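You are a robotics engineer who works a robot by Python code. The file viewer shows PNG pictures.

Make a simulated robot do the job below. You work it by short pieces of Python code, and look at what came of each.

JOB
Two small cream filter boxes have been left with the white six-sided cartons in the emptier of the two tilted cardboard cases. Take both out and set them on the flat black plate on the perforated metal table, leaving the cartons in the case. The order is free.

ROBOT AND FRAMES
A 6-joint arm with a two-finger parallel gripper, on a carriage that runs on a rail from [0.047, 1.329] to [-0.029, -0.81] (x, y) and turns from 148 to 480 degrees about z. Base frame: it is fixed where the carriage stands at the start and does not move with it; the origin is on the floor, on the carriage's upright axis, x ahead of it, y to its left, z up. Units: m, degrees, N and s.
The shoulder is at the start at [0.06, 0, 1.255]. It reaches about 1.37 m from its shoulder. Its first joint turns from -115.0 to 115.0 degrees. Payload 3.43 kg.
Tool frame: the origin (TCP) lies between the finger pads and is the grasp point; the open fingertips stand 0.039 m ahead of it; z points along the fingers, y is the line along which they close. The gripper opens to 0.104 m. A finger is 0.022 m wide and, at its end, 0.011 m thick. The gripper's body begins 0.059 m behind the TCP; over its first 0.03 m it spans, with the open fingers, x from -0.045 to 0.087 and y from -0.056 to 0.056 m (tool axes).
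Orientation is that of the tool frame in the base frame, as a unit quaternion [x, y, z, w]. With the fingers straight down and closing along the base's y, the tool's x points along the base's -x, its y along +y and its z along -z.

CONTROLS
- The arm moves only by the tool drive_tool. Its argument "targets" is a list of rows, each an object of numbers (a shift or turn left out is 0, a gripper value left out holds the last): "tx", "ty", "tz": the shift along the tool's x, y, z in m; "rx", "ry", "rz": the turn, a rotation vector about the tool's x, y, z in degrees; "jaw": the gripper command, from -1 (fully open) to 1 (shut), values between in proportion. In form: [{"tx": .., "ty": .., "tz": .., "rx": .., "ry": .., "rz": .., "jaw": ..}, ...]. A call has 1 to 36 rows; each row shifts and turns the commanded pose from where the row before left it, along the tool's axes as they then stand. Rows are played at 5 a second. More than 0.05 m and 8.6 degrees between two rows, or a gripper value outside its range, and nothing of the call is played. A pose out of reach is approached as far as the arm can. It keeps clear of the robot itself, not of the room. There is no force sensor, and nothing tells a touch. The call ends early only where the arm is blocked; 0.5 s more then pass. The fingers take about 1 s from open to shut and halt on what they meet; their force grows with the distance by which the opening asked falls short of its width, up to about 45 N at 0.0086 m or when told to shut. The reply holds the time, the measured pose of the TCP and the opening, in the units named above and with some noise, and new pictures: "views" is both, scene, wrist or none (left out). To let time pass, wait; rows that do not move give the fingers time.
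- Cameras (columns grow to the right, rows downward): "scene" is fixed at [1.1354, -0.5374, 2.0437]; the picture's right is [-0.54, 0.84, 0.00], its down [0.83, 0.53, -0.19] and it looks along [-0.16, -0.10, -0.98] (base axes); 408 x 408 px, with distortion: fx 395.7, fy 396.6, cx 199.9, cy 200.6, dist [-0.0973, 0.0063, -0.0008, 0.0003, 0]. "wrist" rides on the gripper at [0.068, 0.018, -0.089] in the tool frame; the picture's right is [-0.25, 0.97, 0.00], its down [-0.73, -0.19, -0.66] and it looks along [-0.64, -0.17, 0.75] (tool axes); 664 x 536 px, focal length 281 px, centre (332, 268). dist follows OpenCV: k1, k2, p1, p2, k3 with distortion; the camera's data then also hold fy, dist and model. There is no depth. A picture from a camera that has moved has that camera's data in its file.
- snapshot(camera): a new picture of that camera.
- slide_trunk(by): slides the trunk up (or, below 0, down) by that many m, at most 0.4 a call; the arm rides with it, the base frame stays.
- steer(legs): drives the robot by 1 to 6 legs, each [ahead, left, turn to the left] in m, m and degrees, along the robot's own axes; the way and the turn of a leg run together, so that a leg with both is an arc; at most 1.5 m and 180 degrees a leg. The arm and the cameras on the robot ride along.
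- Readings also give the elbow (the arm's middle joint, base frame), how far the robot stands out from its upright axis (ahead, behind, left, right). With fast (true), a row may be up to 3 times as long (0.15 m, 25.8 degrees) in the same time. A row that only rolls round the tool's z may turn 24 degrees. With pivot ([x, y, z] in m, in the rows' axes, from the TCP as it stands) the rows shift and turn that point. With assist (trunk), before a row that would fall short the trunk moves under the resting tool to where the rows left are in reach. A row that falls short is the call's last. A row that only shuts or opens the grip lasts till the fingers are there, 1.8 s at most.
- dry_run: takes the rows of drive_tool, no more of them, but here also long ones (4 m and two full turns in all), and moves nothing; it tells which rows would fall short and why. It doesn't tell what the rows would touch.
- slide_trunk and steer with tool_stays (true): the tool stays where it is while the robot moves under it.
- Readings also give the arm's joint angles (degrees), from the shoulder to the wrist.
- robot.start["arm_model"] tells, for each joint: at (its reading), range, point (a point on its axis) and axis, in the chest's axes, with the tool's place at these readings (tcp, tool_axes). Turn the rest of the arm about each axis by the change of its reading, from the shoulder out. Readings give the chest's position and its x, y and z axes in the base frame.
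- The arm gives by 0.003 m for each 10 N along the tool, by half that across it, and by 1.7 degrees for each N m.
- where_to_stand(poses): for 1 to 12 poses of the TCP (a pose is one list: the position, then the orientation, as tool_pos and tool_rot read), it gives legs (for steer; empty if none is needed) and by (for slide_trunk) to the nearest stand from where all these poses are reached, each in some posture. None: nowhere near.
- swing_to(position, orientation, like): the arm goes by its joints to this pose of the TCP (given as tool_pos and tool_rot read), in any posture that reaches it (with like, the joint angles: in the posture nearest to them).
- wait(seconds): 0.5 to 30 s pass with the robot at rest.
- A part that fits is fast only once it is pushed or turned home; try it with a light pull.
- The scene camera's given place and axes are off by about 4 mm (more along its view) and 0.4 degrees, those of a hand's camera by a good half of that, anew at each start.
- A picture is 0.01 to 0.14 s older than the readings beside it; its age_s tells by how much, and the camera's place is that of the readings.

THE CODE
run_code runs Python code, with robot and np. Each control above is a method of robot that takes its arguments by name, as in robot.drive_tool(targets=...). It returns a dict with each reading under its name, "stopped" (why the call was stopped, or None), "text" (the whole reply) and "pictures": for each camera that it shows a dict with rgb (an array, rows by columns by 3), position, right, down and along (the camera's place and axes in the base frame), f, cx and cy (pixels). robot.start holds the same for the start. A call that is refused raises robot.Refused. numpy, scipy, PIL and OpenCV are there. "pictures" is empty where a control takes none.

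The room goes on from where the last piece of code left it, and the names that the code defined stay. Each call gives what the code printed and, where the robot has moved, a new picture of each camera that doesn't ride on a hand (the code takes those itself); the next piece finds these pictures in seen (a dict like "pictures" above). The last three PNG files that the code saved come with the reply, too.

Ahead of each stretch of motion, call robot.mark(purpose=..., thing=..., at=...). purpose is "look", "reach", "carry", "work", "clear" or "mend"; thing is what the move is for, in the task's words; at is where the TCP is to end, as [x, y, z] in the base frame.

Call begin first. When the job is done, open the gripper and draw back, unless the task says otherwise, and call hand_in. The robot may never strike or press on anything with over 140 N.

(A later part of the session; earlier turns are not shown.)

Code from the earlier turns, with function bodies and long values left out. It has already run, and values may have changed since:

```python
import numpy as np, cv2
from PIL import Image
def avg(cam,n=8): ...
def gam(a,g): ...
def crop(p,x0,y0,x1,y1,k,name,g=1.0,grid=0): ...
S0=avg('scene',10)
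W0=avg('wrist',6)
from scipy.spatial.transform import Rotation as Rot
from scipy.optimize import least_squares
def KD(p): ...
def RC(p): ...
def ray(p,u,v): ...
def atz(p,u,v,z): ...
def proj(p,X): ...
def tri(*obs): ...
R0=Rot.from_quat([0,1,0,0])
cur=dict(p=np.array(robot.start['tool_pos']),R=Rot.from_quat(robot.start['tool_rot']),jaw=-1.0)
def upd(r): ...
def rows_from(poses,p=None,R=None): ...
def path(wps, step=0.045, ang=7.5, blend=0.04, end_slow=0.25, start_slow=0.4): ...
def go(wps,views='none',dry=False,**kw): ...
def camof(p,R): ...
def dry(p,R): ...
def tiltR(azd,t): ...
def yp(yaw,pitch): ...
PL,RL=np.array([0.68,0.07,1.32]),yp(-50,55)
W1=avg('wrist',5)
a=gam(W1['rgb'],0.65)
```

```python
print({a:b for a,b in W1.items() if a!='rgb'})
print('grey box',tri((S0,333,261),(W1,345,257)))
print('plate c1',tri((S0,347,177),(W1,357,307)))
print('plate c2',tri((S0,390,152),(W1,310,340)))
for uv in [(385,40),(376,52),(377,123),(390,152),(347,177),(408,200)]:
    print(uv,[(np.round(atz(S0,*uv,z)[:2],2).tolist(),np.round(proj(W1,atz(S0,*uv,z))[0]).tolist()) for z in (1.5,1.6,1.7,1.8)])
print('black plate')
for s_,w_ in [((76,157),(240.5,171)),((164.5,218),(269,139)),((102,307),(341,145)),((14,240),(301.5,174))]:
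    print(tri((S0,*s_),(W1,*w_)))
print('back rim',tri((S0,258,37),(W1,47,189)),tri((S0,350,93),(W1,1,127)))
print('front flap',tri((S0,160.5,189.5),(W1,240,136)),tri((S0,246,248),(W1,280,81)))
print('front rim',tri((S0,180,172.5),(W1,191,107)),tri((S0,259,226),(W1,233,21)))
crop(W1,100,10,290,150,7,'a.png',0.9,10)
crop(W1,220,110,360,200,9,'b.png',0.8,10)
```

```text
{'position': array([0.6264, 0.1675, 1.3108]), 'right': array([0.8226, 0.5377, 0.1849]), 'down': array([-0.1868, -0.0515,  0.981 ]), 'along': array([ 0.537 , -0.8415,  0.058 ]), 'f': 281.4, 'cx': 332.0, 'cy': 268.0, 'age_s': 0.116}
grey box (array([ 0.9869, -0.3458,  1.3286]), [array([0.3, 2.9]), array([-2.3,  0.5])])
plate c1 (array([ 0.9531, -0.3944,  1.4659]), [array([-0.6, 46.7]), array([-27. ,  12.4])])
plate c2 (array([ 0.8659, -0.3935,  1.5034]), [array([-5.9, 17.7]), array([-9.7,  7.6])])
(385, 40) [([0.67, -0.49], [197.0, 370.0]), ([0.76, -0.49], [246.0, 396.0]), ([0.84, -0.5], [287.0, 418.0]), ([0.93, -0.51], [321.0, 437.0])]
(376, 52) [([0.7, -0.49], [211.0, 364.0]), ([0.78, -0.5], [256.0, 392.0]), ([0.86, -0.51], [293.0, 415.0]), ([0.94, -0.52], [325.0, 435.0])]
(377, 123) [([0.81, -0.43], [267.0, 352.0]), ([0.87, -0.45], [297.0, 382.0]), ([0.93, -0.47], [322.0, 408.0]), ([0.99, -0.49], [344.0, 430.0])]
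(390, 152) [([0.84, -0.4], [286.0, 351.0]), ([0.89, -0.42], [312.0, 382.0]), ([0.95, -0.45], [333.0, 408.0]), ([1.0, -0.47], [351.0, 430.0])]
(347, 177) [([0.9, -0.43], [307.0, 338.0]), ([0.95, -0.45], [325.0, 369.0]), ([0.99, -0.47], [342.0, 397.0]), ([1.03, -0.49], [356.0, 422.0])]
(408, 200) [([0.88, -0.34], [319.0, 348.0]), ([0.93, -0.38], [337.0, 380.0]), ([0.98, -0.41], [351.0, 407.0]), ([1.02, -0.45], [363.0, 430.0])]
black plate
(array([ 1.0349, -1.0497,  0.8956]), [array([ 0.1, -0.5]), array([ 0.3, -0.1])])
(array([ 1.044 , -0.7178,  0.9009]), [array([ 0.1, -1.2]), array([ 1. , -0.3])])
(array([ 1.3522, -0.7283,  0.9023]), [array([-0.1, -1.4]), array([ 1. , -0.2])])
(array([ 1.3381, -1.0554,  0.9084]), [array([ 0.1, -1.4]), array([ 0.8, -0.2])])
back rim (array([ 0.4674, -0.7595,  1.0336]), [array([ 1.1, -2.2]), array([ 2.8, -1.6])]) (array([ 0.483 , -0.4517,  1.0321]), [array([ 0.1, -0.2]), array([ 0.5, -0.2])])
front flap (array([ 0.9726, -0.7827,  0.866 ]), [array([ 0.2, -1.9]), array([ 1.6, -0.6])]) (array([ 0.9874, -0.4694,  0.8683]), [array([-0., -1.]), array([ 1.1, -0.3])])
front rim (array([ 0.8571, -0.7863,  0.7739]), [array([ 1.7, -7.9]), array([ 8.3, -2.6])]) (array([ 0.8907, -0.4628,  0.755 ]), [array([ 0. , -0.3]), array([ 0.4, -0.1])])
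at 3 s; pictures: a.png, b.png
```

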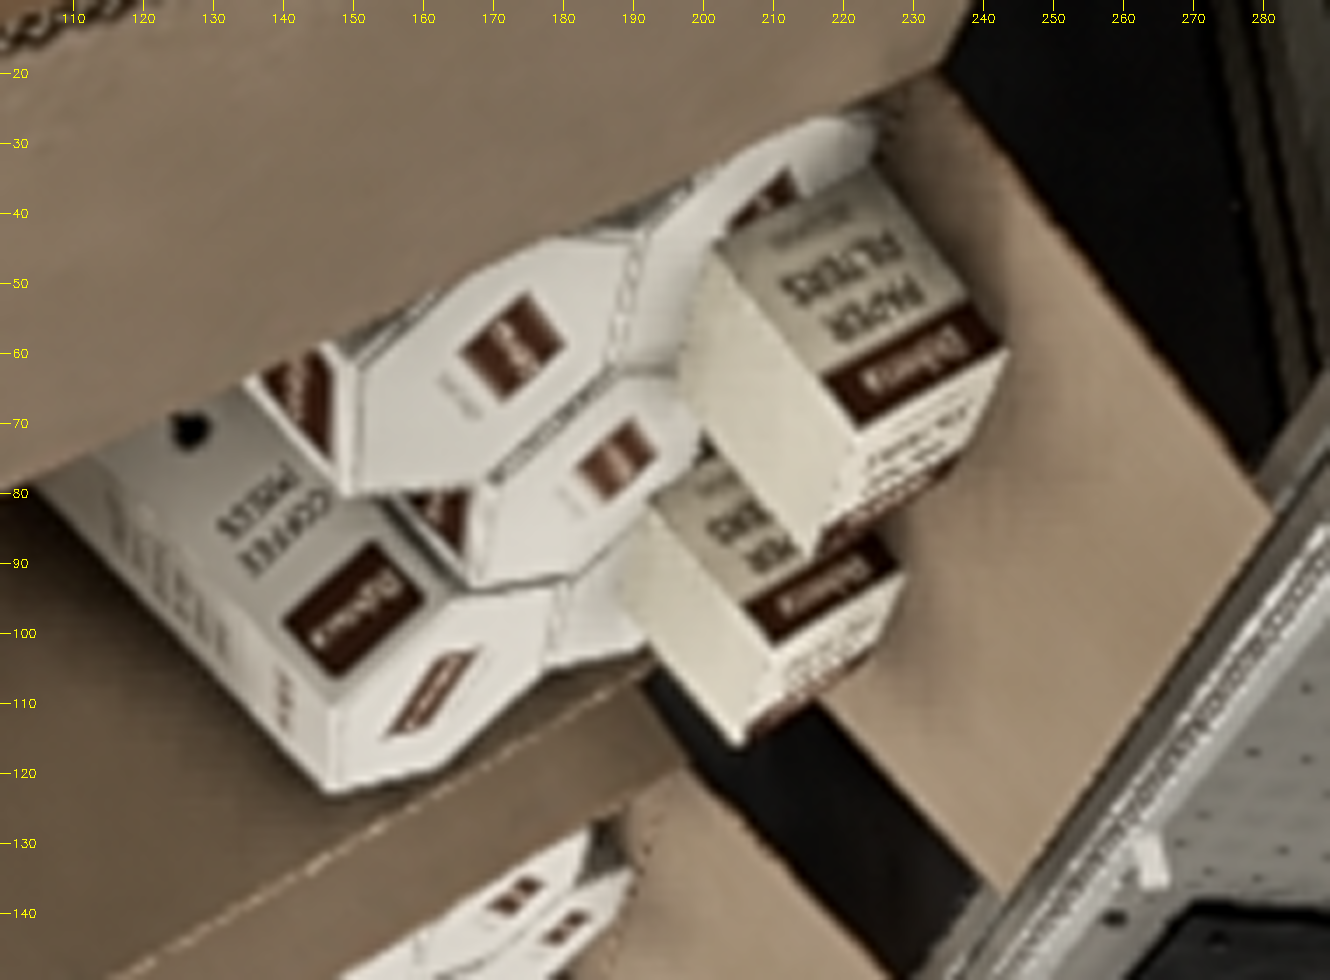

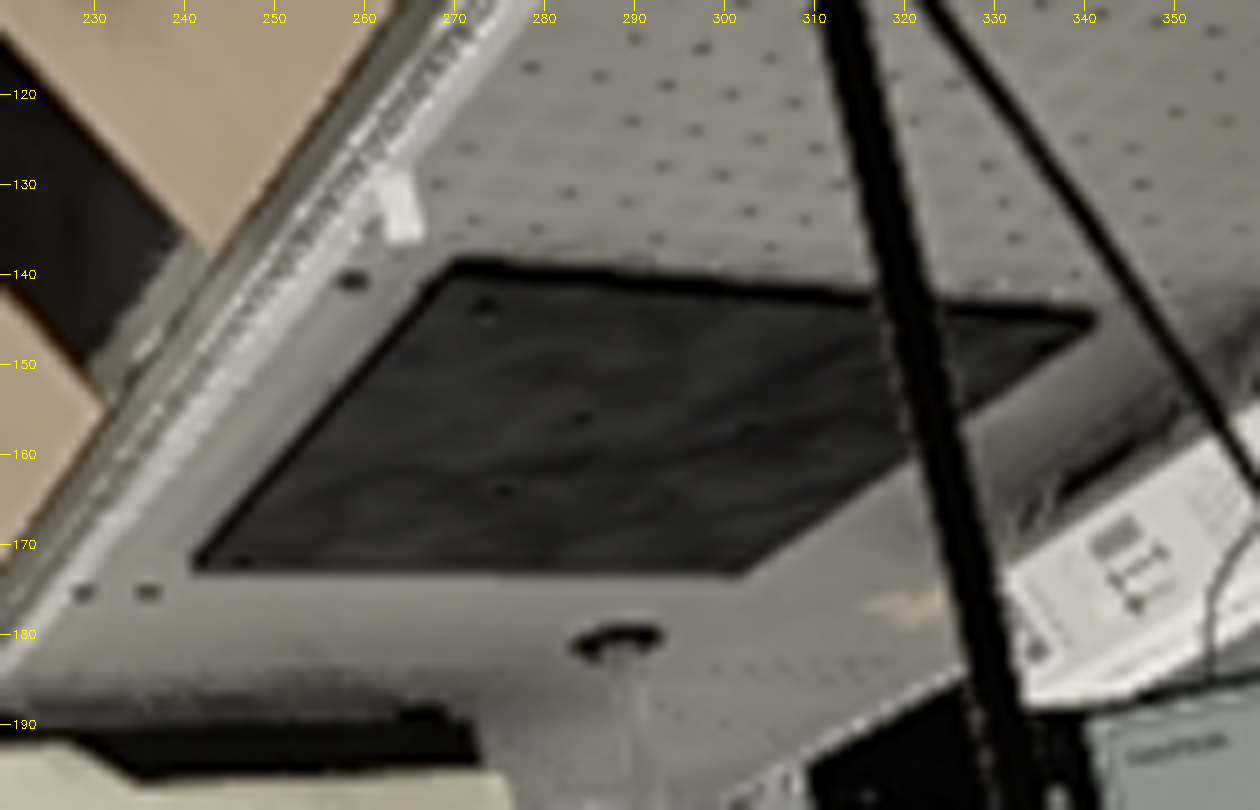

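```python
def boxpts(q):
    # q: centre(3), rotvec(3), dims(3: slope, y, height)
    R=Rot.from_rotvec(q[3:6]); return lambda s: q[:3]+R.apply(np.array(s)*q[6:9]/2)
obsB=[(S0,(-1,-1,1),(234.5,193)),(S0,(-1,1,1),(253.5,205.5)),(S0,(1,1,1),(242,224)),(S0,(1,-1,1),(222.5,211)),(S0,(-1,-1,-1),(239,187.5)),(S0,(-1,1,-1),(257.5,200)),
      (W1,(-1,1,-1),(202,44)),(W1,(1,1,-1),(223.5,31.5)),(W1,(1,1,1),(243.3,60)),(W1,(-1,1,1),(222,73)),(W1,(-1,-1,1),(215.5,90)),(W1,(-1,-1,-1),(196,65))]
obsA=[(S0,(-1,-1,1),(197.5,168)),(S0,(-1,1,1),(217.5,181.5)),(S0,(1,1,1),(206,200)),(S0,(1,-1,1),(187.3,187)),(S0,(-1,-1,-1),(204,164)),(S0,(-1,1,-1),(222,177)),
      (W1,(-1,1,-1),(192,81)),(W1,(1,1,1),(228.7,91.5)),(W1,(-1,1,1),(210,103.5)),(W1,(-1,-1,1),(205,116.5)),(W1,(-1,-1,-1),(187.5,96))]
def fit(obs,q0):
    f=lambda q: np.concatenate([proj(p,boxpts(q)(s))[0]-uv for p,s,uv in obs])
    r=least_squares(f,q0); q=r.x
    print('c',q[:3],'zyx',Rot.from_rotvec(q[3:6]).as_euler('ZYX',degrees=True),'dims',q[6:],'rms',np.sqrt(np.mean(r.fun**2))); return q
qB=fit(obsB,[.9,-.58,.82,0,.6,0,.07,.07,.07]); qA=fit(obsA,[.9,-.7,.82,0,.6,0,.07,.07,.07])
print('light pole',atz(W1,288,181,0.9))
ps=[list(qB[:3]+[0.007,0,0.01])+list(yp(0,-17).as_quat()),list(qA[:3]+[0.007,0,0.01])+list(yp(0,-17).as_quat()),[1.14,-0.82,0.95]+list(yp(0,17).as_quat()),[1.14,-0.95,0.95]+list(yp(0,17).as_quat())]
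print(robot.where_to_stand(poses=[[float(x) for x in p] for p in ps])['text'])
```

```text
c [ 0.8712 -0.5504  0.7932] zyx [-0.4286 34.9109  1.4461] dims [0.0729 0.073  0.0669] rms 0.7150766121420444
c [ 0.8669 -0.6881  0.7941] zyx [-1.5301 34.0869  0.5067] dims [0.0742 0.0739 0.0649] rms 0.6477323007732854
light pole [ 1.3249 -1.1955  0.9   ]
legs: [[-0.0226, -0.6339, 0.0]]
by: -0.1
at 3 s; pictures: scene
```

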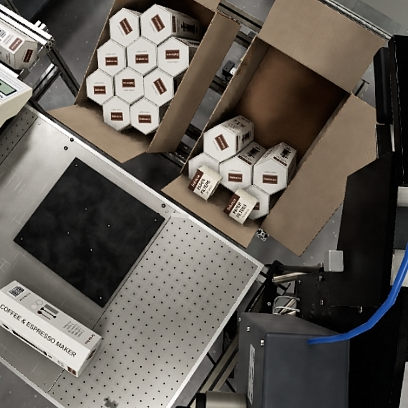

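```python
robot.mark(purpose='reach',thing='first cream filter box',at=[0.661,-0.688,1.312])
r=robot.steer(legs=[[-0.027,-0.76,0.0]]); upd(r); print(r['stopped']); print(r['text'])
W2=avg('wrist',4)
a=gam(W2['rgb'],0.7); Image.fromarray(cv2.resize(a,None,fx=2,fy=2,interpolation=cv2.INTER_CUBIC)).save('a.png')
```

```text
None
time: 7.5
tool_pos: [0.6596, -0.6786, 1.3123]
tool_rot: [0.351, 0.823, -0.184, 0.407]
opening: 0.1039
joint angles: [-21.2, 26.1, 0.0, 133.0, -93.2, 48.7, 152.3]
elbow: [0.35, -0.6319, 1.8542]
trunk travel left (down, up): [-0.87, 0.12]
robot x, y, heading: [-0.0254, -0.7642, 1.3]
stands out: [0.759, 0.301, 2.33, 0.281]
chest position: [-0.0278, -0.7663, 1.2549]
chest axes: [[0.9998, 0.022, 0.0002], [-0.022, 0.9998, -0.0003], [-0.0002, 0.0003, 1.0]]
at 8 s; pictures: scene, a.png
```

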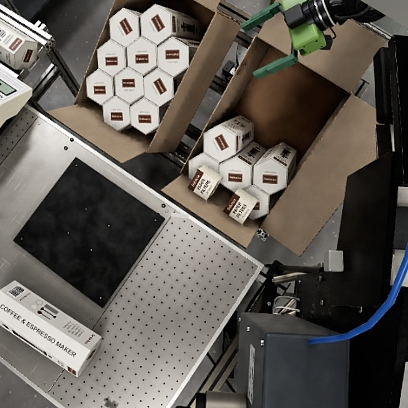

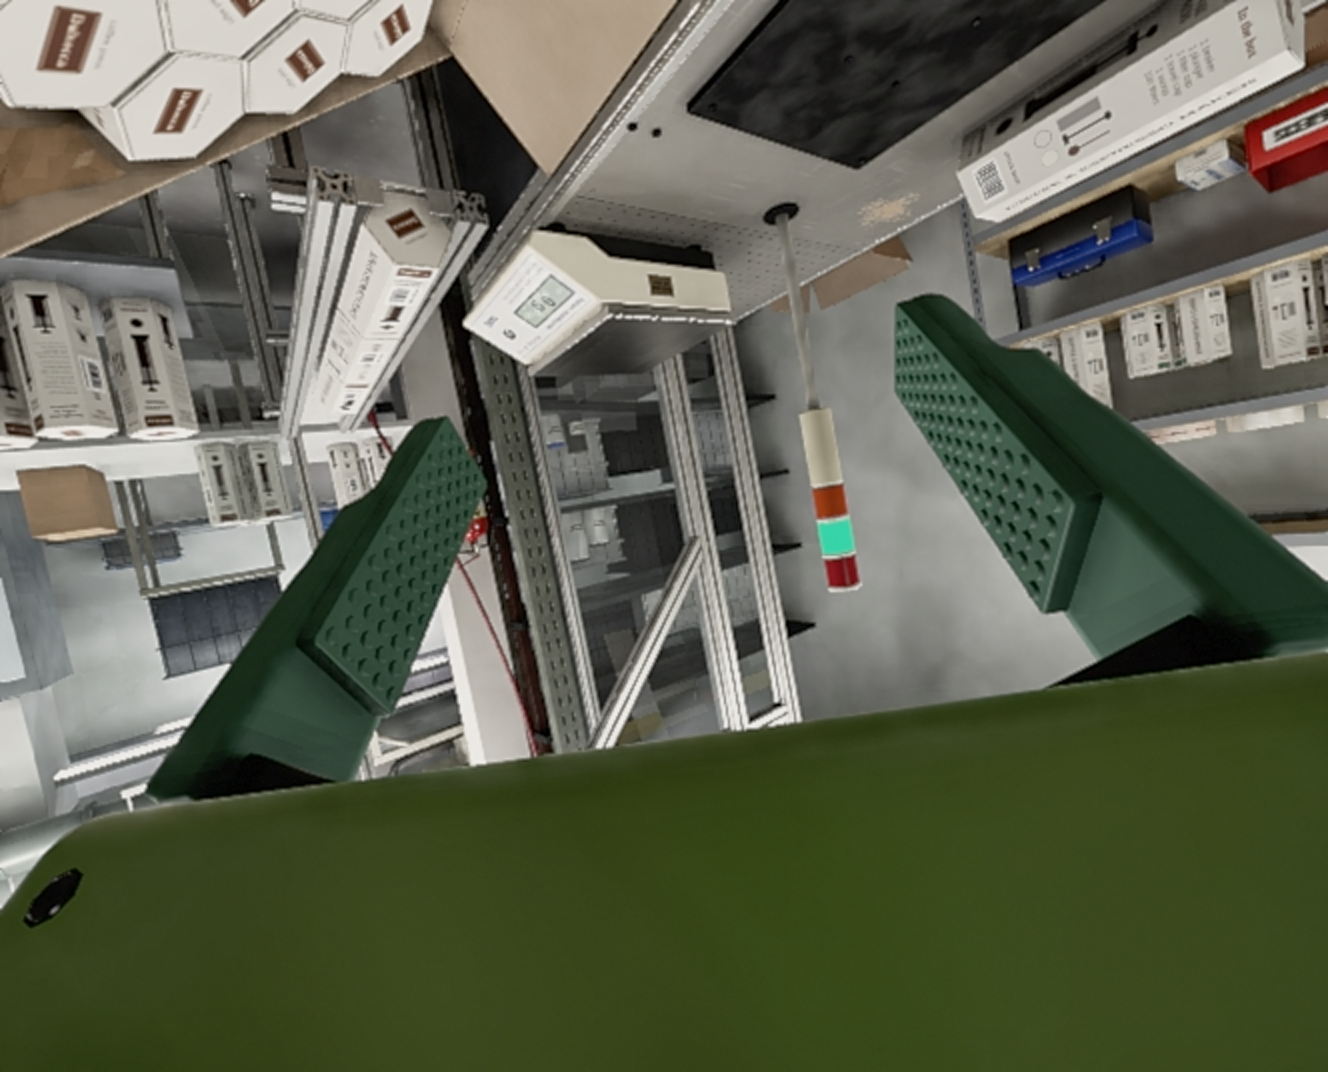

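```python
print(proj(W2,[[1.0349,-1.0497,0.9],[1.3381,-1.0554,0.905]]))
def grasp_of(q,tilt=17,h=0.048):
    R=Rot.from_rotvec(q[3:6]); n=R.apply([0,0,1])
    G=q[:3]+n*(h-q[8]/2)
    ang=np.degrees(np.arctan2(np.hypot(n[0],n[1]),n[2]))
    RG=R*Rot.from_euler('y',-(ang-tilt),degrees=True)*R0
    return G,RG
GA,RGA=grasp_of(qA); RGA=yp(-1.0,-17)
PA=GA-0.12*RGA.apply([0,0,1]); print(GA,PA)
wps=[(PA+[0,0,0.06],RGA,None),(PA,RGA,None)]
d=go(wps,dry=True,blend=0.06)
if 'every row' in d['text']:
    robot.mark(purpose='reach',thing='first cream filter box',at=PA.tolist())
    r=go(wps,blend=0.06)
    W3=avg('wrist',5)
    a=crop(W3,0,0,664,460,2,'a.png',0.85,20)
    print(cur['p']-PA,np.degrees((cur['R']*RGA.inv()).as_rotvec()))
    import itertools
    for nm,q in (('A',qA),('B',qB)):
        for s in itertools.product((-1,1),repeat=3): print(nm,s,np.round(proj(W3,boxpts(q)(s))[0],1))
```

```text
[[342.3882  55.2327]
 [427.8085  84.2118]]
[ 0.8756 -0.6885  0.807 ] [ 0.9107 -0.6891  0.9217]
14 every row is in reach
14 rows; stopped: None
time: 11.0
tool_pos: [0.909, -0.6898, 0.9227]
tool_rot: [0.009, 0.989, 0.0, -0.149]
opening: 0.1039
joint angles: [-3.3, 66.6, 0.0, 80.3, 2.0, 50.2, 4.0]
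elbow: [0.6846, -0.716, 1.4863]
joints allow a turn about the tool's z of: [160.0, -170.0]
trunk travel left (down, up): [-0.87, 0.12]
robot x, y, heading: [-0.0253, -0.7646, 1.2]
stands out: [1.06, 0.301, 2.33, 0.281]
chest position: [-0.0279, -0.7656, 1.2553]
chest axes: [[0.9998, 0.0218, 0.0003], [-0.0218, 0.9998, 0.0], [-0.0003, 0.0, 1.0]]
[-0.0017 -0.0007  0.001 ] [-0.1512  0.1365 -0.0198]
A (-1, -1, -1) [268.9  83.4]
A (-1, -1, 1) [262.3 136.2]
A (-1, 1, -1) [369.3  52.8]
A (-1, 1, 1) [384.1 103.1]
A (1, -1, -1) [301.8 165.6]
A (1, -1, 1) [301.9 216.7]
A (1, 1, -1) [379.6 146.4]
A (1, 1, 1) [391.9 197.4]
B (-1, -1, -1) [465.8  24.7]
B (-1, -1, 1) [503.9  75.3]
B (-1, 1, -1) [592.4 -15.7]
B (-1, 1, 1) [666.5  29.7]
B (1, -1, -1) [453.5 126. ]
B (1, -1, 1) [478.6 178.7]
B (1, 1, -1) [546.2 102.1]
B (1, 1, 1) [589.4 154.2]
at 11 s; pictures: scene, a.png
```

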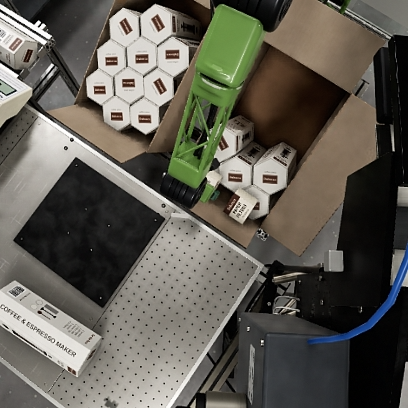

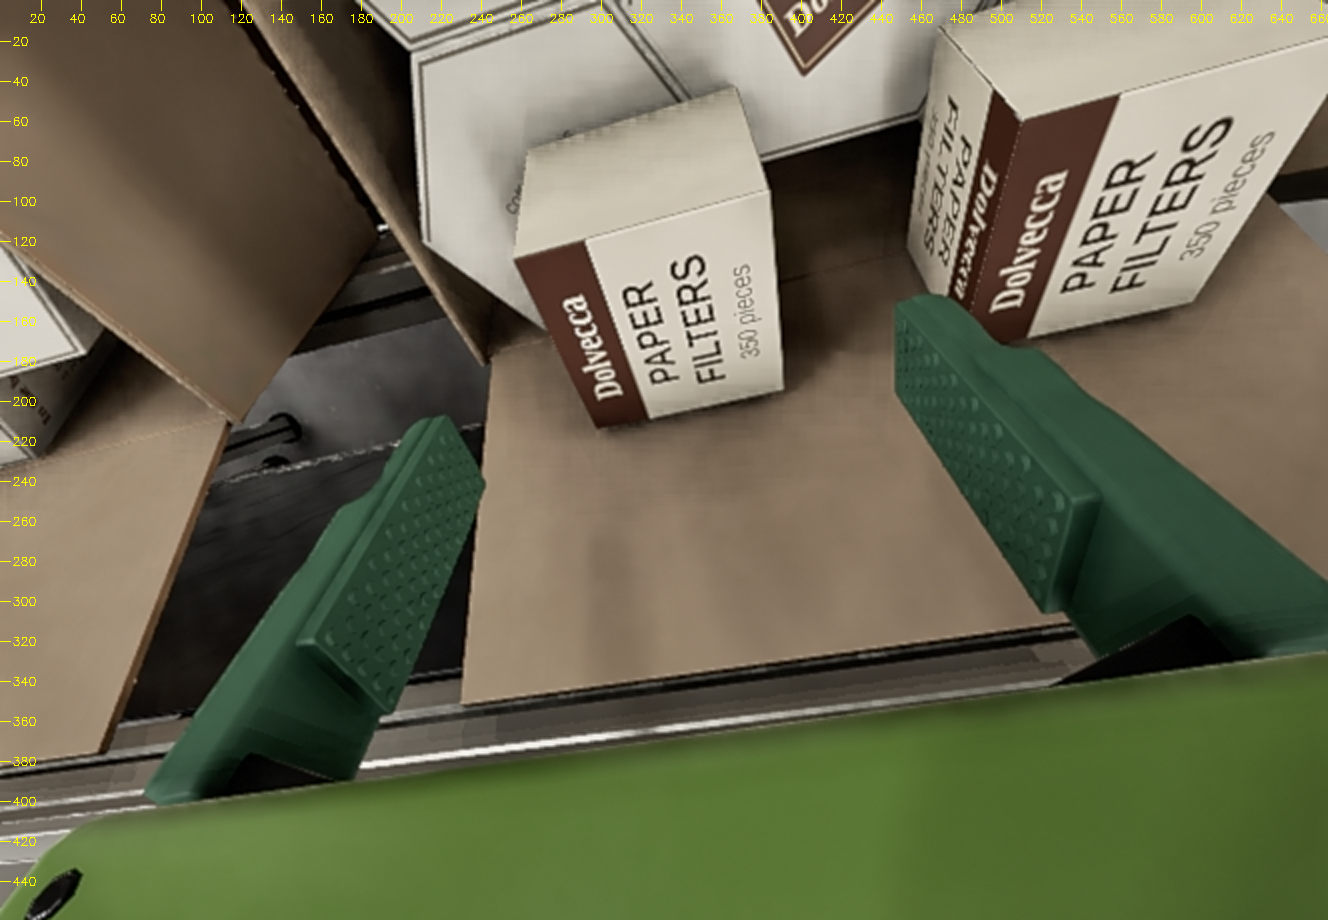

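```python
obsA3=obsA+[(W3,(-1,-1,-1),(263,74.8)),(W3,(-1,-1,1),(256.3,127.8)),(W3,(-1,1,-1),(367,42.5)),(W3,(-1,1,1),(383.8,94)),(W3,(1,-1,1),(297.8,213.3)),(W3,(1,1,1),(391,194.3))]
obsB3=obsB+[(W3,(-1,-1,-1),(469,13)),(W3,(-1,-1,1),(510,60)),(W3,(1,-1,-1),(453,122)),(W3,(1,1,1),(596,150))]
pts={'p1':[(S0,(76,157)),(W1,(240.7,172.6)),(W2,(343.7,54.5))],'p2':[(S0,(164.5,218)),(W1,(269.5,140))],'p3':[(S0,(102,307)),(W1,(341.5,145.5))],'p4':[(S0,(14,240)),(W1,(302,173.5)),(W2,(429.5,84))],
 'flap':[(S0,(299,255.5)),(W0,(95.5,206))],'ff':[(S0,(160.5,189.5)),(W3,(230.5,351.5))],'fr':[(S0,(180,172.5)),(W3,(243,181))],'rim':[(S0,(259,226)),(W1,(233,21)),(W0,(21,216))],
 'scr1':[(S0,(71.5,139.5)),(W1,(228.8,175.5)),(W2,(316,63.3))],'scr2':[(S0,(65.3,147.7)),(W1,(236,175.5)),(W2,(328,66))],'of':[(S0,(122,162.5)),(W3,(51,375.5))]}
def adj(p,e):
    q=dict(p); M=RC(p); q['position']=p['position']+M.T@e[:3]; M2=Rot.from_rotvec(e[3:6]).as_matrix()@M
    q['right'],q['down'],q['along']=M2; return q
names=list(pts)
def bundle(oA,oB,extra=None):
    def res(x):
        es,ew=x[:6],x[6:12]; dims=x[12:15]; a=np.r_[x[15:21],dims]; b=np.r_[x[21:27],dims]; X=x[27:].reshape(-1,3)
        C=lambda p: adj(p,es if 'dist' in p else ew)
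        r=[es[:3]/[.004,.004,.007],es[3:]/np.radians(.4),ew[:3]/.0022,ew[3:]/np.radians(.22)]
        for q,o in ((a,oA),(b,oB)):
            for p,s,uv in o: r.append((proj(C(p),boxpts(q)(s))[0]-uv)/0.7)
        for n,Xi in zip(names,X):
            for p,uv in pts[n]: r.append((proj(C(p),Xi)[0]-uv)/0.7)
        return np.concatenate(r)
    x0=np.r_[np.zeros(12),qA[6:],qA[:6],qB[:6],np.concatenate([tri(*[(p,*uv) for p,uv in pts[n]])[0] for n in names])]
    r=least_squares(res,x0,loss='soft_l1',x_scale=0.01); x=r.x
    print('rms',np.sqrt(np.mean(r.fun**2)),'max',np.abs(r.fun).max(),'scene',x[:3],np.degrees(x[3:6]),'wrist',x[6:9],np.degrees(x[9:12]),'dims',x[12:15])
    for nm,q in (('A',x[15:21]),('B',x[21:27])): print(nm,q[:3],Rot.from_rotvec(q[3:6]).as_euler('ZYX',degrees=True))
    for n,Xi in zip(names,x[27:].reshape(-1,3)): print(n,Xi)
    return x
xb=bundle(obsA3,obsB3)
```

```text
rms 0.542869099172632 max 2.574686432000054 scene [-0.0004 -0.0012  0.0046] [-0.1857 -0.1097 -0.0947] wrist [0.0014 0.0009 0.0024] [0.0614 0.0775 0.0609] dims [0.0732 0.0736 0.0659]
A [ 0.8645 -0.6884  0.7992] [-2.3142 33.9585 -0.6267]
B [ 0.8696 -0.5509  0.7984] [-1.837  34.0385  0.3369]
p1 [ 1.031  -1.0428  0.9079]
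p2 [ 1.0414 -0.7163  0.909 ]
p3 [ 1.3469 -0.7265  0.9091]
p4 [ 1.3336 -1.0505  0.912 ]
flap [ 0.9026 -0.3062  0.7683]
ff [ 0.9741 -0.7779  0.8849]
fr [ 0.8787 -0.7757  0.7693]
rim [ 0.8887 -0.4634  0.7589]
scr1 [ 0.9921 -1.091   0.9032]
scr2 [ 1.0239 -1.0911  0.9027]
of [ 0.9682 -0.9222  0.8855]
at 11 s; pictures: none, as the robot has not moved
```

```python
qA=np.r_[xb[15:21],xb[12:15]]; qB=np.r_[xb[21:27],xb[12:15]]
GA,_=grasp_of(qA); RGA=yp(-2.0,-17); print(GA)
def jaw(w): return 1-2*w/0.104
robot.mark(purpose='reach',thing='first cream filter box',at=GA.tolist())
ps=path([(GA-0.06*RGA.apply([0,0,1]),RGA,None),(GA,RGA,None)],step=0.028,blend=0.02)
rows=rows_from(ps)+[dict(jaw=jaw(0.0675))]
r=robot.drive_tool(targets=rows); upd(r); cur['jaw']=jaw(0.0675); print(len(rows),r['stopped'],r['text'])
W4=avg('wrist',4); a=crop(W4,0,0,664,460,2,'a.png',0.85,20)
print(cur['p']-GA)
for s in itertools.product((-1,1),repeat=3): print(s,np.round(proj(adj(W4,xb[6:12]),boxpts(qA)(s))[0],1))
```

```text
[ 0.8729 -0.6886  0.8117]
7 None time: 13.7
tool_pos: [0.8739, -0.6876, 0.8109]
tool_rot: [0.016, 0.989, 0.002, -0.146]
opening: 0.0738
joint angles: [-3.5, 72.8, 0.0, 82.8, 2.9, 41.2, 4.1]
elbow: [0.7016, -0.7118, 1.4165]
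joints allow a turn about the tool's z of: [160.0, -170.0]
trunk travel left (down, up): [-0.87, 0.12]
robot x, y, heading: [-0.0254, -0.7646, 1.2]
stands out: [1.022, 0.301, 2.33, 0.281]
chest position: [-0.0276, -0.7656, 1.2552]
chest axes: [[0.9998, 0.0218, 0.0], [-0.0218, 0.9998, 0.0], [0.0, 0.0, 1.0]]
[ 0.001   0.001  -0.0008]
(-1, -1, -1) [206.2 121.7]
(-1, -1, 1) [167.  259.7]
(-1, 1, -1) [393.2  64.5]
(-1, 1, 1) [449.5 196.3]
(1, -1, -1) [279.  233.9]
(1, -1, 1) [276.  339.4]
(1, 1, -1) [400.4 206.7]
(1, 1, 1) [431.3 314.4]
at 14 s; pictures: scene, a.png
```

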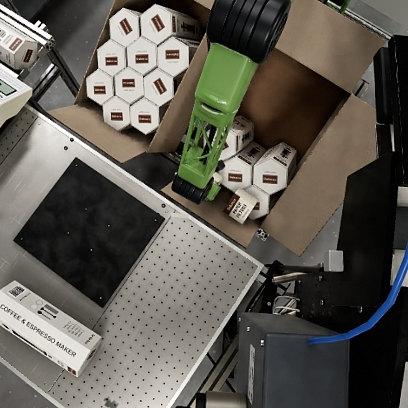

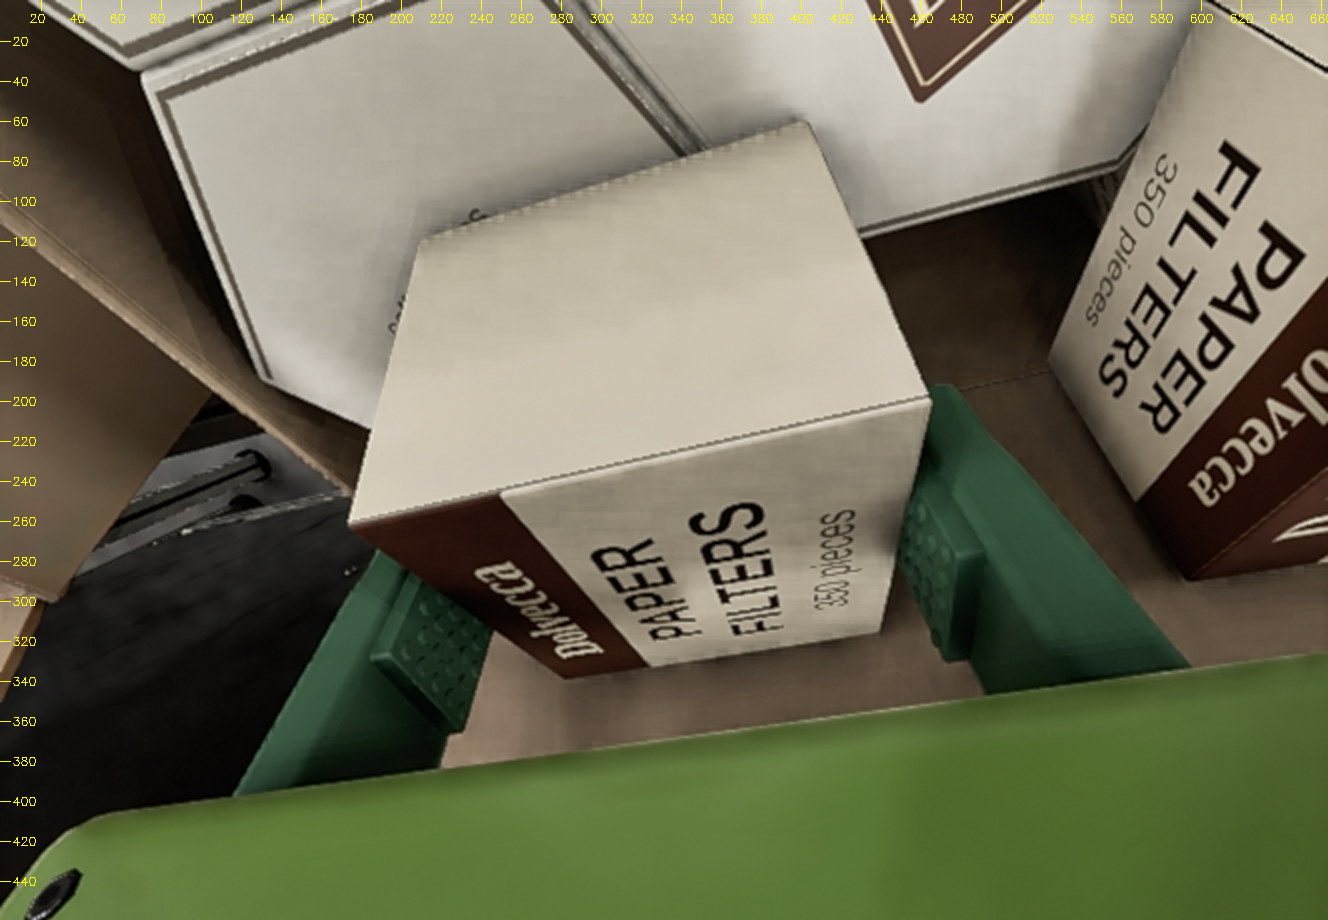

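```python
def inhand(W,obs,q0,dims):
    C=adj(W,xb[6:12])
    f=lambda q: np.concatenate([proj(C,boxpts(np.r_[q[:6],q[6],dims[1],q[7]])(s))[0]-uv for s,uv in obs])
    r=least_squares(f,np.r_[q0[:6],dims[0],dims[2]]); q=np.r_[r.x[:7],dims[1],r.x[7]]
    Rb=Rot.from_rotvec(q[3:6]); print('c',q[:3],Rb.as_euler('ZYX',degrees=True),'dims',q[6:],'rms',np.sqrt(np.mean(r.fun**2)))
    ct=cur['R'].inv().apply(q[:3]-cur['p']); print('centre in tool',ct); return q,ct,cur['R'].inv()*Rb
o4=[((-1,-1,-1),(209.5,119)),((-1,-1,1),(173.3,261.5)),((-1,1,-1),(403,59)),((-1,1,1),(465,198.8)),((1,-1,1),(281.5,338.5)),((1,1,1),(438.5,315))]
for wd in (0.0738,0.075): qh,ct,Rtb=inhand(W4,o4,qA,[0.0732,wd,0.066])
def place_pose(xy,zp,qh,ct,Rtb,yaw=-2):
    RP=Rot.from_euler('z',yaw,degrees=True)*Rtb.inv()
    return np.array([xy[0],xy[1],zp+qh[8]/2])-RP.apply(ct),RP
PP,RP=place_pose((1.15,-0.945),0.909,qh,ct,Rtb); print(PP,RP.apply([0,0,1]))
wps=[(cur['p']+[0,0,0.07],cur['R'],None),(np.array([0.90,-0.71,1.02]),yp(-2,-10),None),(np.array([PP[0]-0.01,PP[1]+0.01,1.03]),RP,None),(PP+[0,0,0.02],RP,None)]
for p_,R_,j_ in path(wps,blend=0.05): print(p_,np.round(R_.apply([0,0,1]),2))
d=go(wps,dry=True,blend=0.05)
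```

```text
c [ 0.8647 -0.6855  0.8006] [-2.0878 35.1157 -0.0691] dims [0.0739 0.0738 0.0655] rms 0.3089095366256962
centre in tool [0.0058 0.0018 0.0125]
c [ 0.8652 -0.6858  0.7988] [-2.0878 35.1157 -0.0691] dims [0.0751 0.075  0.0666] rms 0.3089095366256718
centre in tool [0.0049 0.0015 0.0142]
[ 1.1501 -0.9465  0.9573] [ 0.3141 -0.0117 -0.9493]
[ 0.8739 -0.6876  0.8289] [-0.29  0.01 -0.96]
[ 0.8746 -0.6882  0.8576] [-0.29  0.01 -0.96]
[ 0.8788 -0.6918  0.9019] [-0.27  0.01 -0.96]
[ 0.8861 -0.698   0.9457] [-0.24  0.01 -0.97]
[ 0.8957 -0.7065  0.9868] [-0.2   0.01 -0.98]
[ 0.9141 -0.7234  1.0128] [-0.15  0.01 -0.99]
[ 0.9424 -0.75    1.0218] [-0.09  0.   -1.  ]
[ 0.9751 -0.7808  1.0231] [-0.02  0.   -1.  ]
[ 1.0078 -0.8117  1.0245] [ 0.05 -0.   -1.  ]
[ 1.0405 -0.8425  1.0259] [ 0.11 -0.   -0.99]
[ 1.0732 -0.8734  1.0272] [ 0.18 -0.01 -0.98]
[ 1.1057 -0.9041  1.0282] [ 0.25 -0.01 -0.97]
[ 1.1316 -0.9285  1.017 ] [ 0.31 -0.01 -0.95]
[ 1.1464 -0.9428  0.9967] [ 0.31 -0.01 -0.95]
[ 1.1501 -0.9465  0.9773] [ 0.31 -0.01 -0.95]
15 every row is in reach
at 14 s; pictures: scene
```

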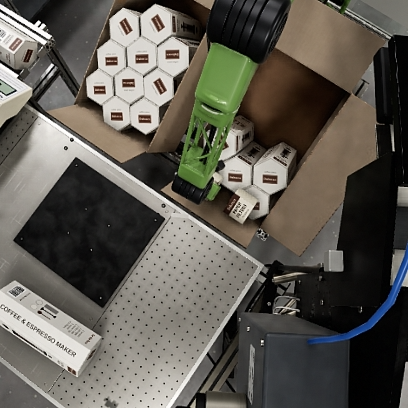

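```python
robot.mark(purpose='carry',thing='first cream filter box',at=PP.tolist())
r=go(wps,blend=0.05)
W5=avg('wrist',5); a=crop(W5,0,0,664,460,2,'a.png',0.7,20)
S5=avg('scene',6); crop(S5,0,100,310,340,4,'b.png',0.7,20)
print(cur['p']-PP,np.degrees((cur['R']*RP.inv()).as_rotvec()))
XP=dict(zip(names,xb[27:].reshape(-1,3)))
for n in ('p1','p2','p3','p4'): print(n,proj(adj(W5,xb[6:12]),XP[n]))
```

```text
15 rows; stopped: None
time: 17.2
tool_pos: [1.1481, -0.9456, 0.9771]
tool_rot: [0.018, 0.988, -0.001, 0.157]
opening: 0.0738
joint angles: [10.9, 72.1, 0.0, 55.4, 4.5, 34.8, -11.1]
elbow: [0.6929, -0.876, 1.4222]
joints allow a turn about the tool's z of: [180.0, -160.0]
trunk travel left (down, up): [-0.87, 0.12]
robot x, y, heading: [-0.0254, -0.7646, 1.2]
stands out: [1.194, 0.301, 2.33, 0.281]
chest position: [-0.0277, -0.7656, 1.2552]
chest axes: [[0.9998, 0.0218, 0.0001], [-0.0218, 0.9998, 0.0], [-0.0001, 0.0, 1.0]]
[-0.002   0.0009  0.0198] [ 0.3218  0.2559 -0.2266]
p1 [[-201.1373 -144.2486]]
p2 [[ 4152.9385 -3099.3648]]
p3 [[602.4247 254.4639]]
p4 [[283.5535 312.3558]]
at 17 s; pictures: scene, a.png, b.png
```

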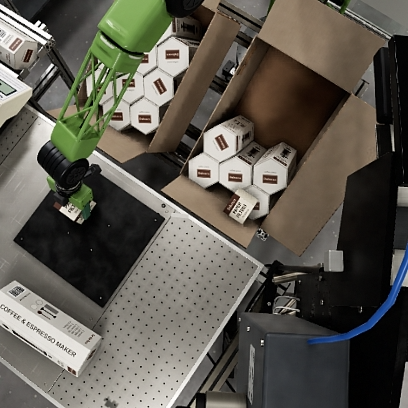

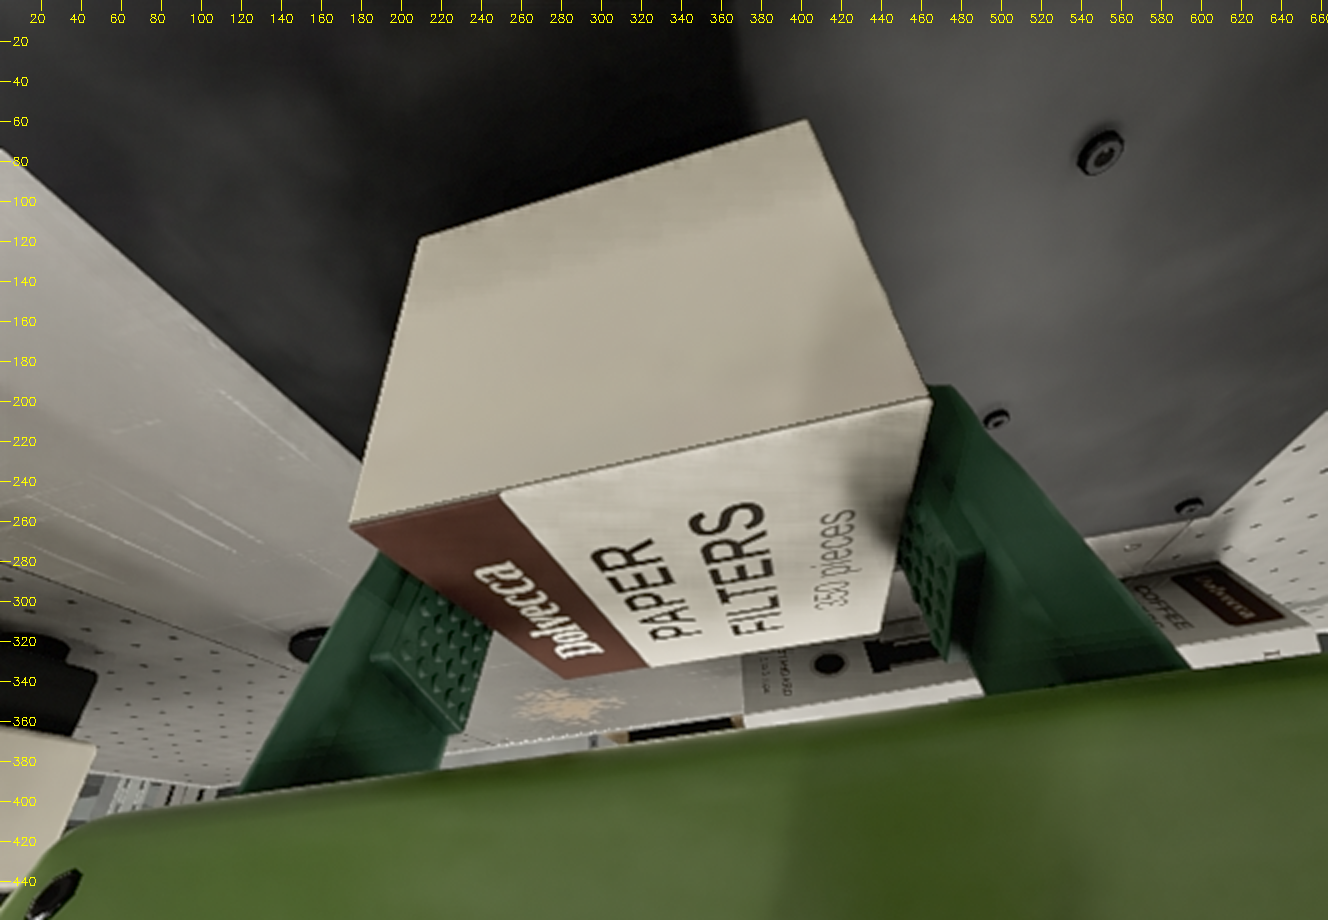

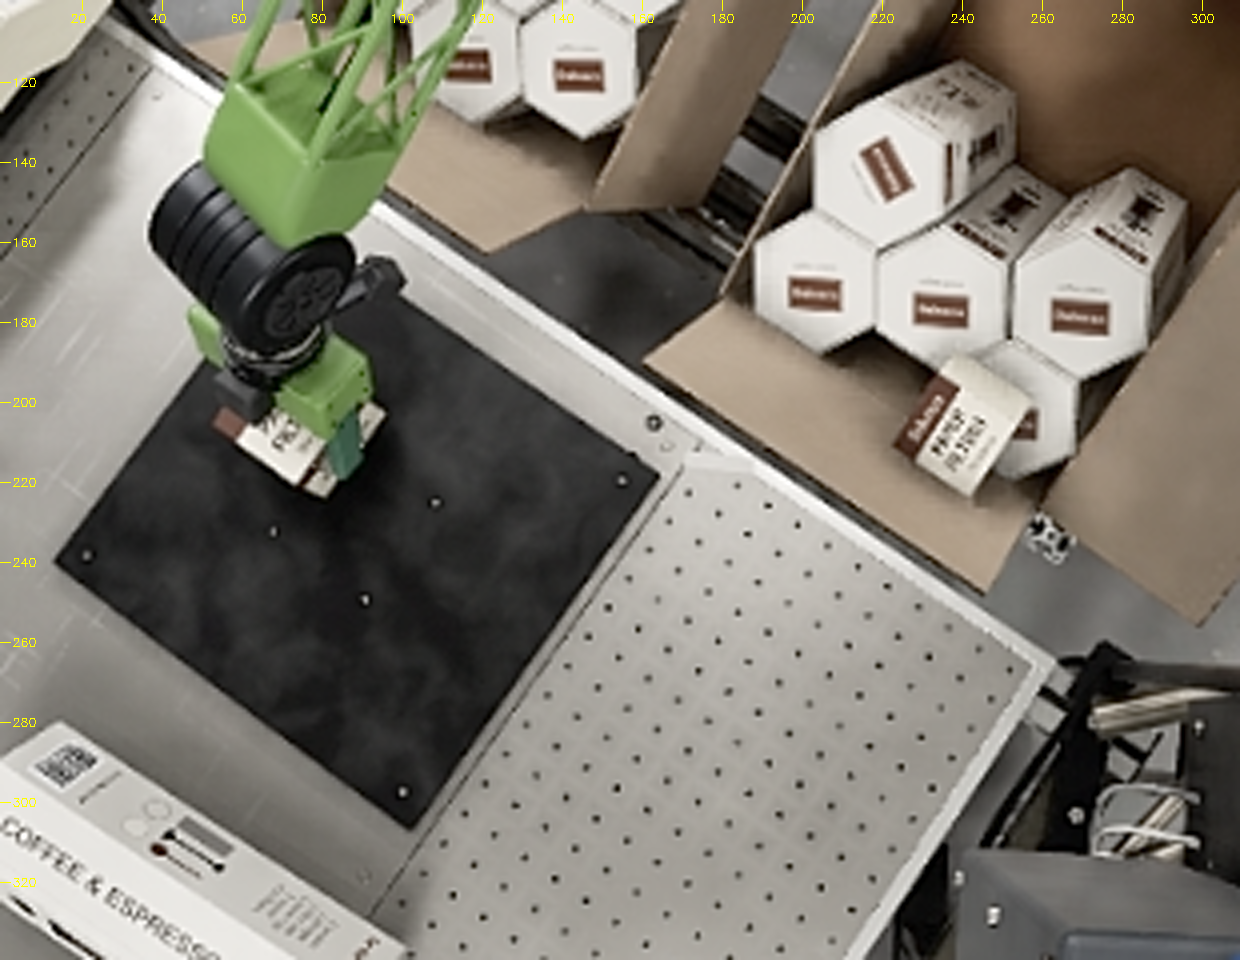

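```python
Sa=adj(S0,xb[:6]); Wa=adj(W5,xb[6:12])
def blob(p,u,v,h=3):
    g=p['rgb'].mean(2); u0,v0=int(round(u)),int(round(v)); a=g[v0-h:v0+h+1,u0-h:u0+h+1]; a=np.clip(a-np.median(a)-8,0,None)
    yy,xx=np.mgrid[-h:h+1,-h:h+1]; return u0+(a*xx).sum()/a.sum(),v0+(a*yy).sum()/a.sum()
for s_,w_ in [((108.4,225.1),(550,75.5)),((91,249.5),(497.3,209)),((100.3,297.5),(593.5,252.5))]:
    s_=blob(S0,*s_); print(s_,tri((Sa,*s_),(Wa,*w_)),tri((S0,*s_),(W5,*w_))[0])
for s_ in [(85.8,208.6),(68,232.4),(155,219.6),(76,165)]: print(atz(Sa,*blob(S0,*s_),0.909))
print('edge',[atz(Wa,*uv,0.909) for uv in [(0,74),(180,230)]],XP['p1'],XP['p4'])
c=cur['p']+cur['R'].apply(ct); Rb=cur['R']*Rtb; print(c,Rb.as_euler('ZYX',degrees=True),'bottom',c[2]-qh[8]/2)
```

```text
(np.float64(108.39843359440093), np.float64(225.12881186468923)) (array([ 1.1463, -0.8405,  0.9123]), [array([ 0.2, -0.1]), array([-1.2,  1.6])]) [ 1.15   -0.839   0.9075]
(np.float64(91.03273568536727), np.float64(249.30237131289763)) (array([ 1.2315, -0.8442,  0.9127]), [array([-0.2,  0. ]), array([ 0.9, -0.8])]) [ 1.2372 -0.8427  0.9082]
(np.float64(100.26235657546337), np.float64(297.5172109443954)) (array([ 1.3277, -0.7446,  0.9141]), [array([-0.1,  0. ]), array([ 0.4, -0.3])]) [ 1.3333 -0.7417  0.9118]
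[ 1.1431 -0.9264  0.909 ]
[ 1.2283 -0.9297  0.909 ]
[ 1.0609 -0.7363  0.909 ]
[ 1.0511 -1.0288  0.909 ]
edge [array([ 1.0774, -1.0542,  0.909 ]), array([ 1.1778, -1.0573,  0.909 ])] [ 1.031  -1.0428  0.9079] [ 1.3336 -1.0505  0.912 ]
[ 1.1479 -0.944   0.9621] [-2.2259  0.2676  0.3122] bottom 0.9288580451301018
at 17 s; pictures: none, as the robot has not moved
```

```python
PF=cur['p']+[0,-0.028,-0.0185]; RF=Rot.from_euler('z',-2.2,degrees=True)*Rtb.inv()
robot.mark(purpose='carry',thing='first cream filter box',at=PF.tolist())
ps=[(cur['p']+[0,-0.012,-0.004],RF,None),(cur['p']+[0,-0.024,-0.010],RF,None),(cur['p']+[0,-0.028,-0.015],RF,None),(PF,RF,None)]
r=robot.drive_tool(targets=rows_from(ps)); upd(r); print(r['stopped'],cur['p']-PF,r['opening'])
W6=avg('wrist',2)
UP=cur['p']-0.085*cur['R'].apply([0,0,1])+[0,0,0.005]
robot.mark(purpose='clear',thing='first cream filter box',at=UP.tolist())
r=robot.drive_tool(targets=[dict(jaw=-1.0)]); upd(r); cur['jaw']=-1.0; print(r['opening'])
W7=avg('wrist',2)
r=go([(UP,cur['R'],None)],end_slow=0.6)
W8=avg('wrist',4)
Image.fromarray(np.vstack([np.hstack([gam(W6['rgb'],.7),gam(W7['rgb'],.7)]),np.hstack([gam(W8['rgb'],.7),gam(W5['rgb'],.7)])])).save('a.png')
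```

```text
None [ 0.0014 -0.0016  0.0008] 0.0738
0.1038
4 rows; stopped: None
time: 20.4
tool_pos: [1.1256, -0.9755, 1.0459]
tool_rot: [0.016, 0.987, -0.005, 0.159]
opening: 0.1038
joint angles: [12.7, 66.4, 0.0, 60.4, 4.9, 35.2, -13.1]
elbow: [0.673, -0.8926, 1.4907]
joints allow a turn about the tool's z of: [180.0, -160.0]
trunk travel left (down, up): [-0.87, 0.12]
robot x, y, heading: [-0.0254, -0.7646, 1.2]
stands out: [1.175, 0.3, 2.33, 0.301]
chest position: [-0.027, -0.7665, 1.2549]
chest axes: [[0.9998, 0.0218, -0.0004], [-0.0218, 0.9998, 0.0001], [0.0004, -0.0001, 1.0]]
at 20 s; pictures: scene, a.png
```

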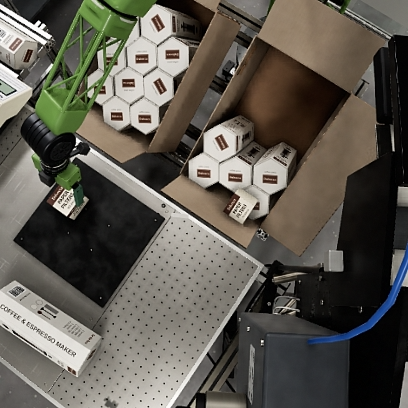

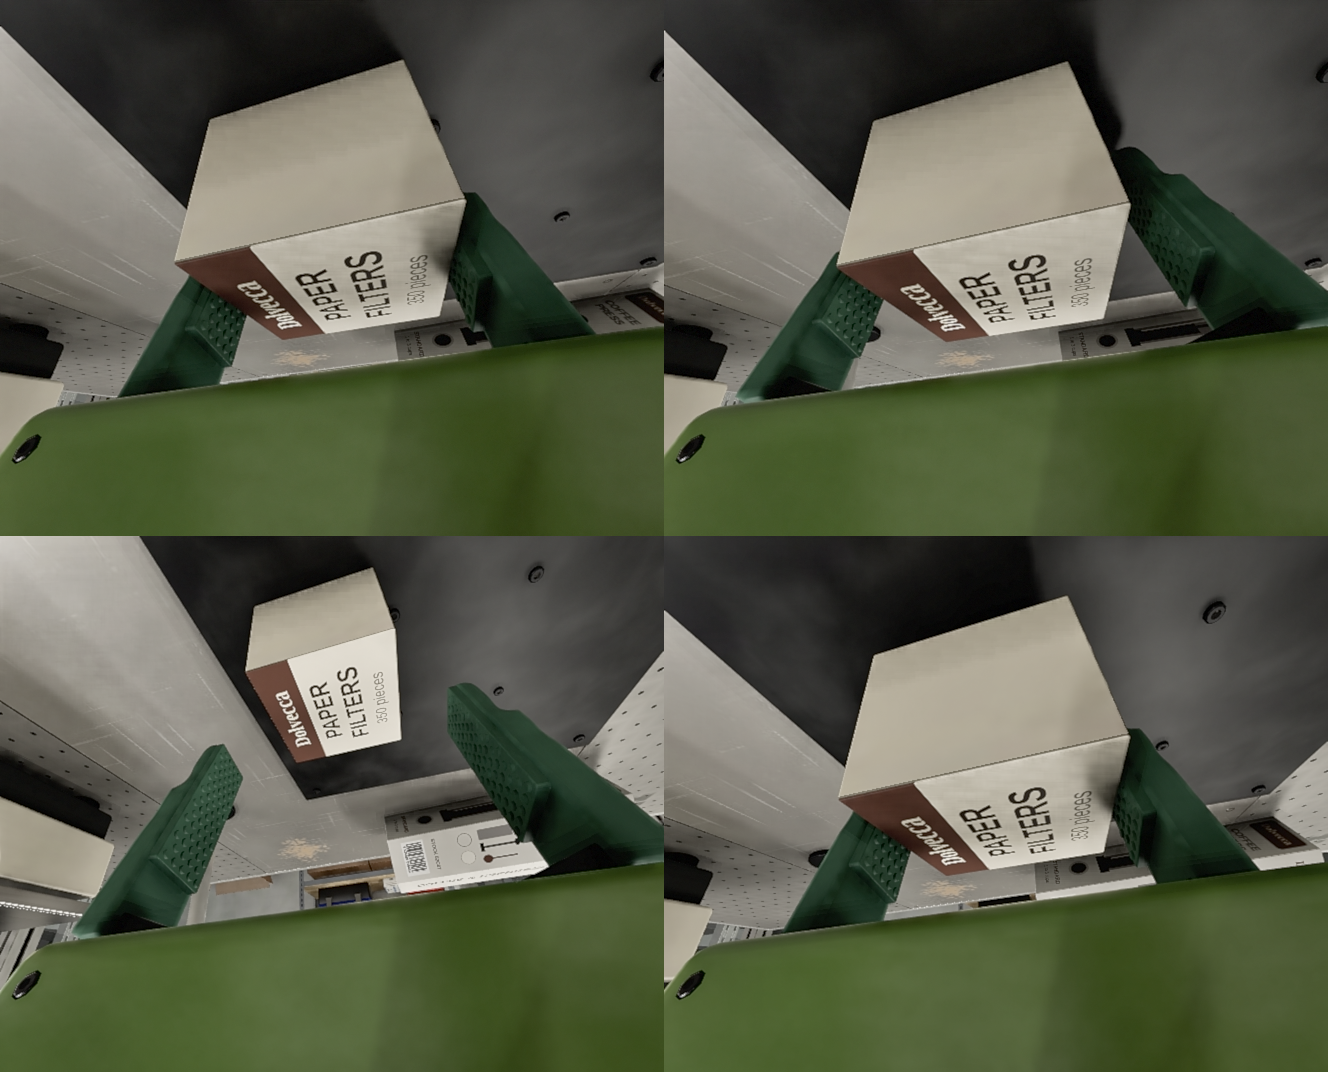

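```python
qB2=qB.copy(); qB2[6:]=[0.075,0.075,0.0666]
for s,uv in [((1,-1,-1),(523.5,179)),((1,-1,1),(592,289))]: print(proj(adj(W4,xb[6:12]),boxpts(qB2)(s))[0],uv)
S6=avg('scene',6)
Image.fromarray(np.hstack([cv2.resize(gam(S['rgb'][110:250,170:310],.9),None,fx=5,fy=5,interpolation=cv2.INTER_CUBIC) for S in (S0,S6)])).save('a.png')
GB=qB[:3]+[0.0005,0.001,-0.0003]+0.015*np.array([np.sin(np.radians(35)),0,np.cos(np.radians(35))]); RGB=yp(-2.0,-17); zB=RGB.apply([0,0,1]); print(GB)
wps=[(np.array([0.95,-0.60,1.025]),yp(-2,-13),None),(GB-0.13*zB,RGB,None),(GB,RGB,None)]
psB=path(wps,blend=0.04)
# slower over the last stretch between the box's neighbours
k=next(i for i,(p_,_,_) in enumerate(psB) if p_[2]<GB[2]+0.095)
psB=psB[:k]; d0=np.linalg.norm(psB[-1][0]-GB)
psB+=[(GB-d0*f*zB,RGB,-1.0) for f in (0.70,0.44,0.23,0.08,0)]
for p_,R_,j_ in psB: print(p_,np.round(R_.apply([0,0,1]),2))
print(robot.dry_run(targets=rows_from(psB))['text'])
```

```text
[520.36   180.7695] (523.5, 179)
[588.758  290.8994] (592, 289)
[ 0.8787 -0.5499  0.8104]
[ 1.1181 -0.9595  1.045 ] [ 0.29 -0.01 -0.96]
[ 1.1061 -0.9338  1.0436] [ 0.26 -0.01 -0.97]
[ 1.0873 -0.8937  1.0413] [ 0.2  -0.01 -0.98]
[ 1.0686 -0.8536  1.0391] [ 0.14 -0.01 -0.99]
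[ 1.0498 -0.8135  1.0369] [ 0.08 -0.01 -1.  ]
[ 1.0311 -0.7734  1.0346] [ 0.03 -0.   -1.  ]
[ 1.0123 -0.7333  1.0324] [-0.03 -0.   -1.  ]
[ 0.9936 -0.6931  1.0302] [-0.09  0.   -1.  ]
[ 0.9748 -0.653   1.028 ] [-0.15  0.   -0.99]
[ 0.9566 -0.6153  1.0216] [-0.21  0.01 -0.98]
[ 0.9408 -0.5869  0.999 ] [-0.24  0.01 -0.97]
[ 0.927  -0.5667  0.9627] [-0.27  0.01 -0.96]
[ 0.9136 -0.5539  0.9236] [-0.29  0.01 -0.96]
[ 0.9029 -0.5507  0.8897] [-0.29  0.01 -0.96]
[ 0.8939 -0.5504  0.8603] [-0.29  0.01 -0.96]
[ 0.8866 -0.5502  0.8364] [-0.29  0.01 -0.96]
[ 0.8814 -0.55    0.8194] [-0.29  0.01 -0.96]
[ 0.8787 -0.5499  0.8104] [-0.29  0.01 -0.96]
every row is in reach
at 20 s; pictures: scene, a.png
```

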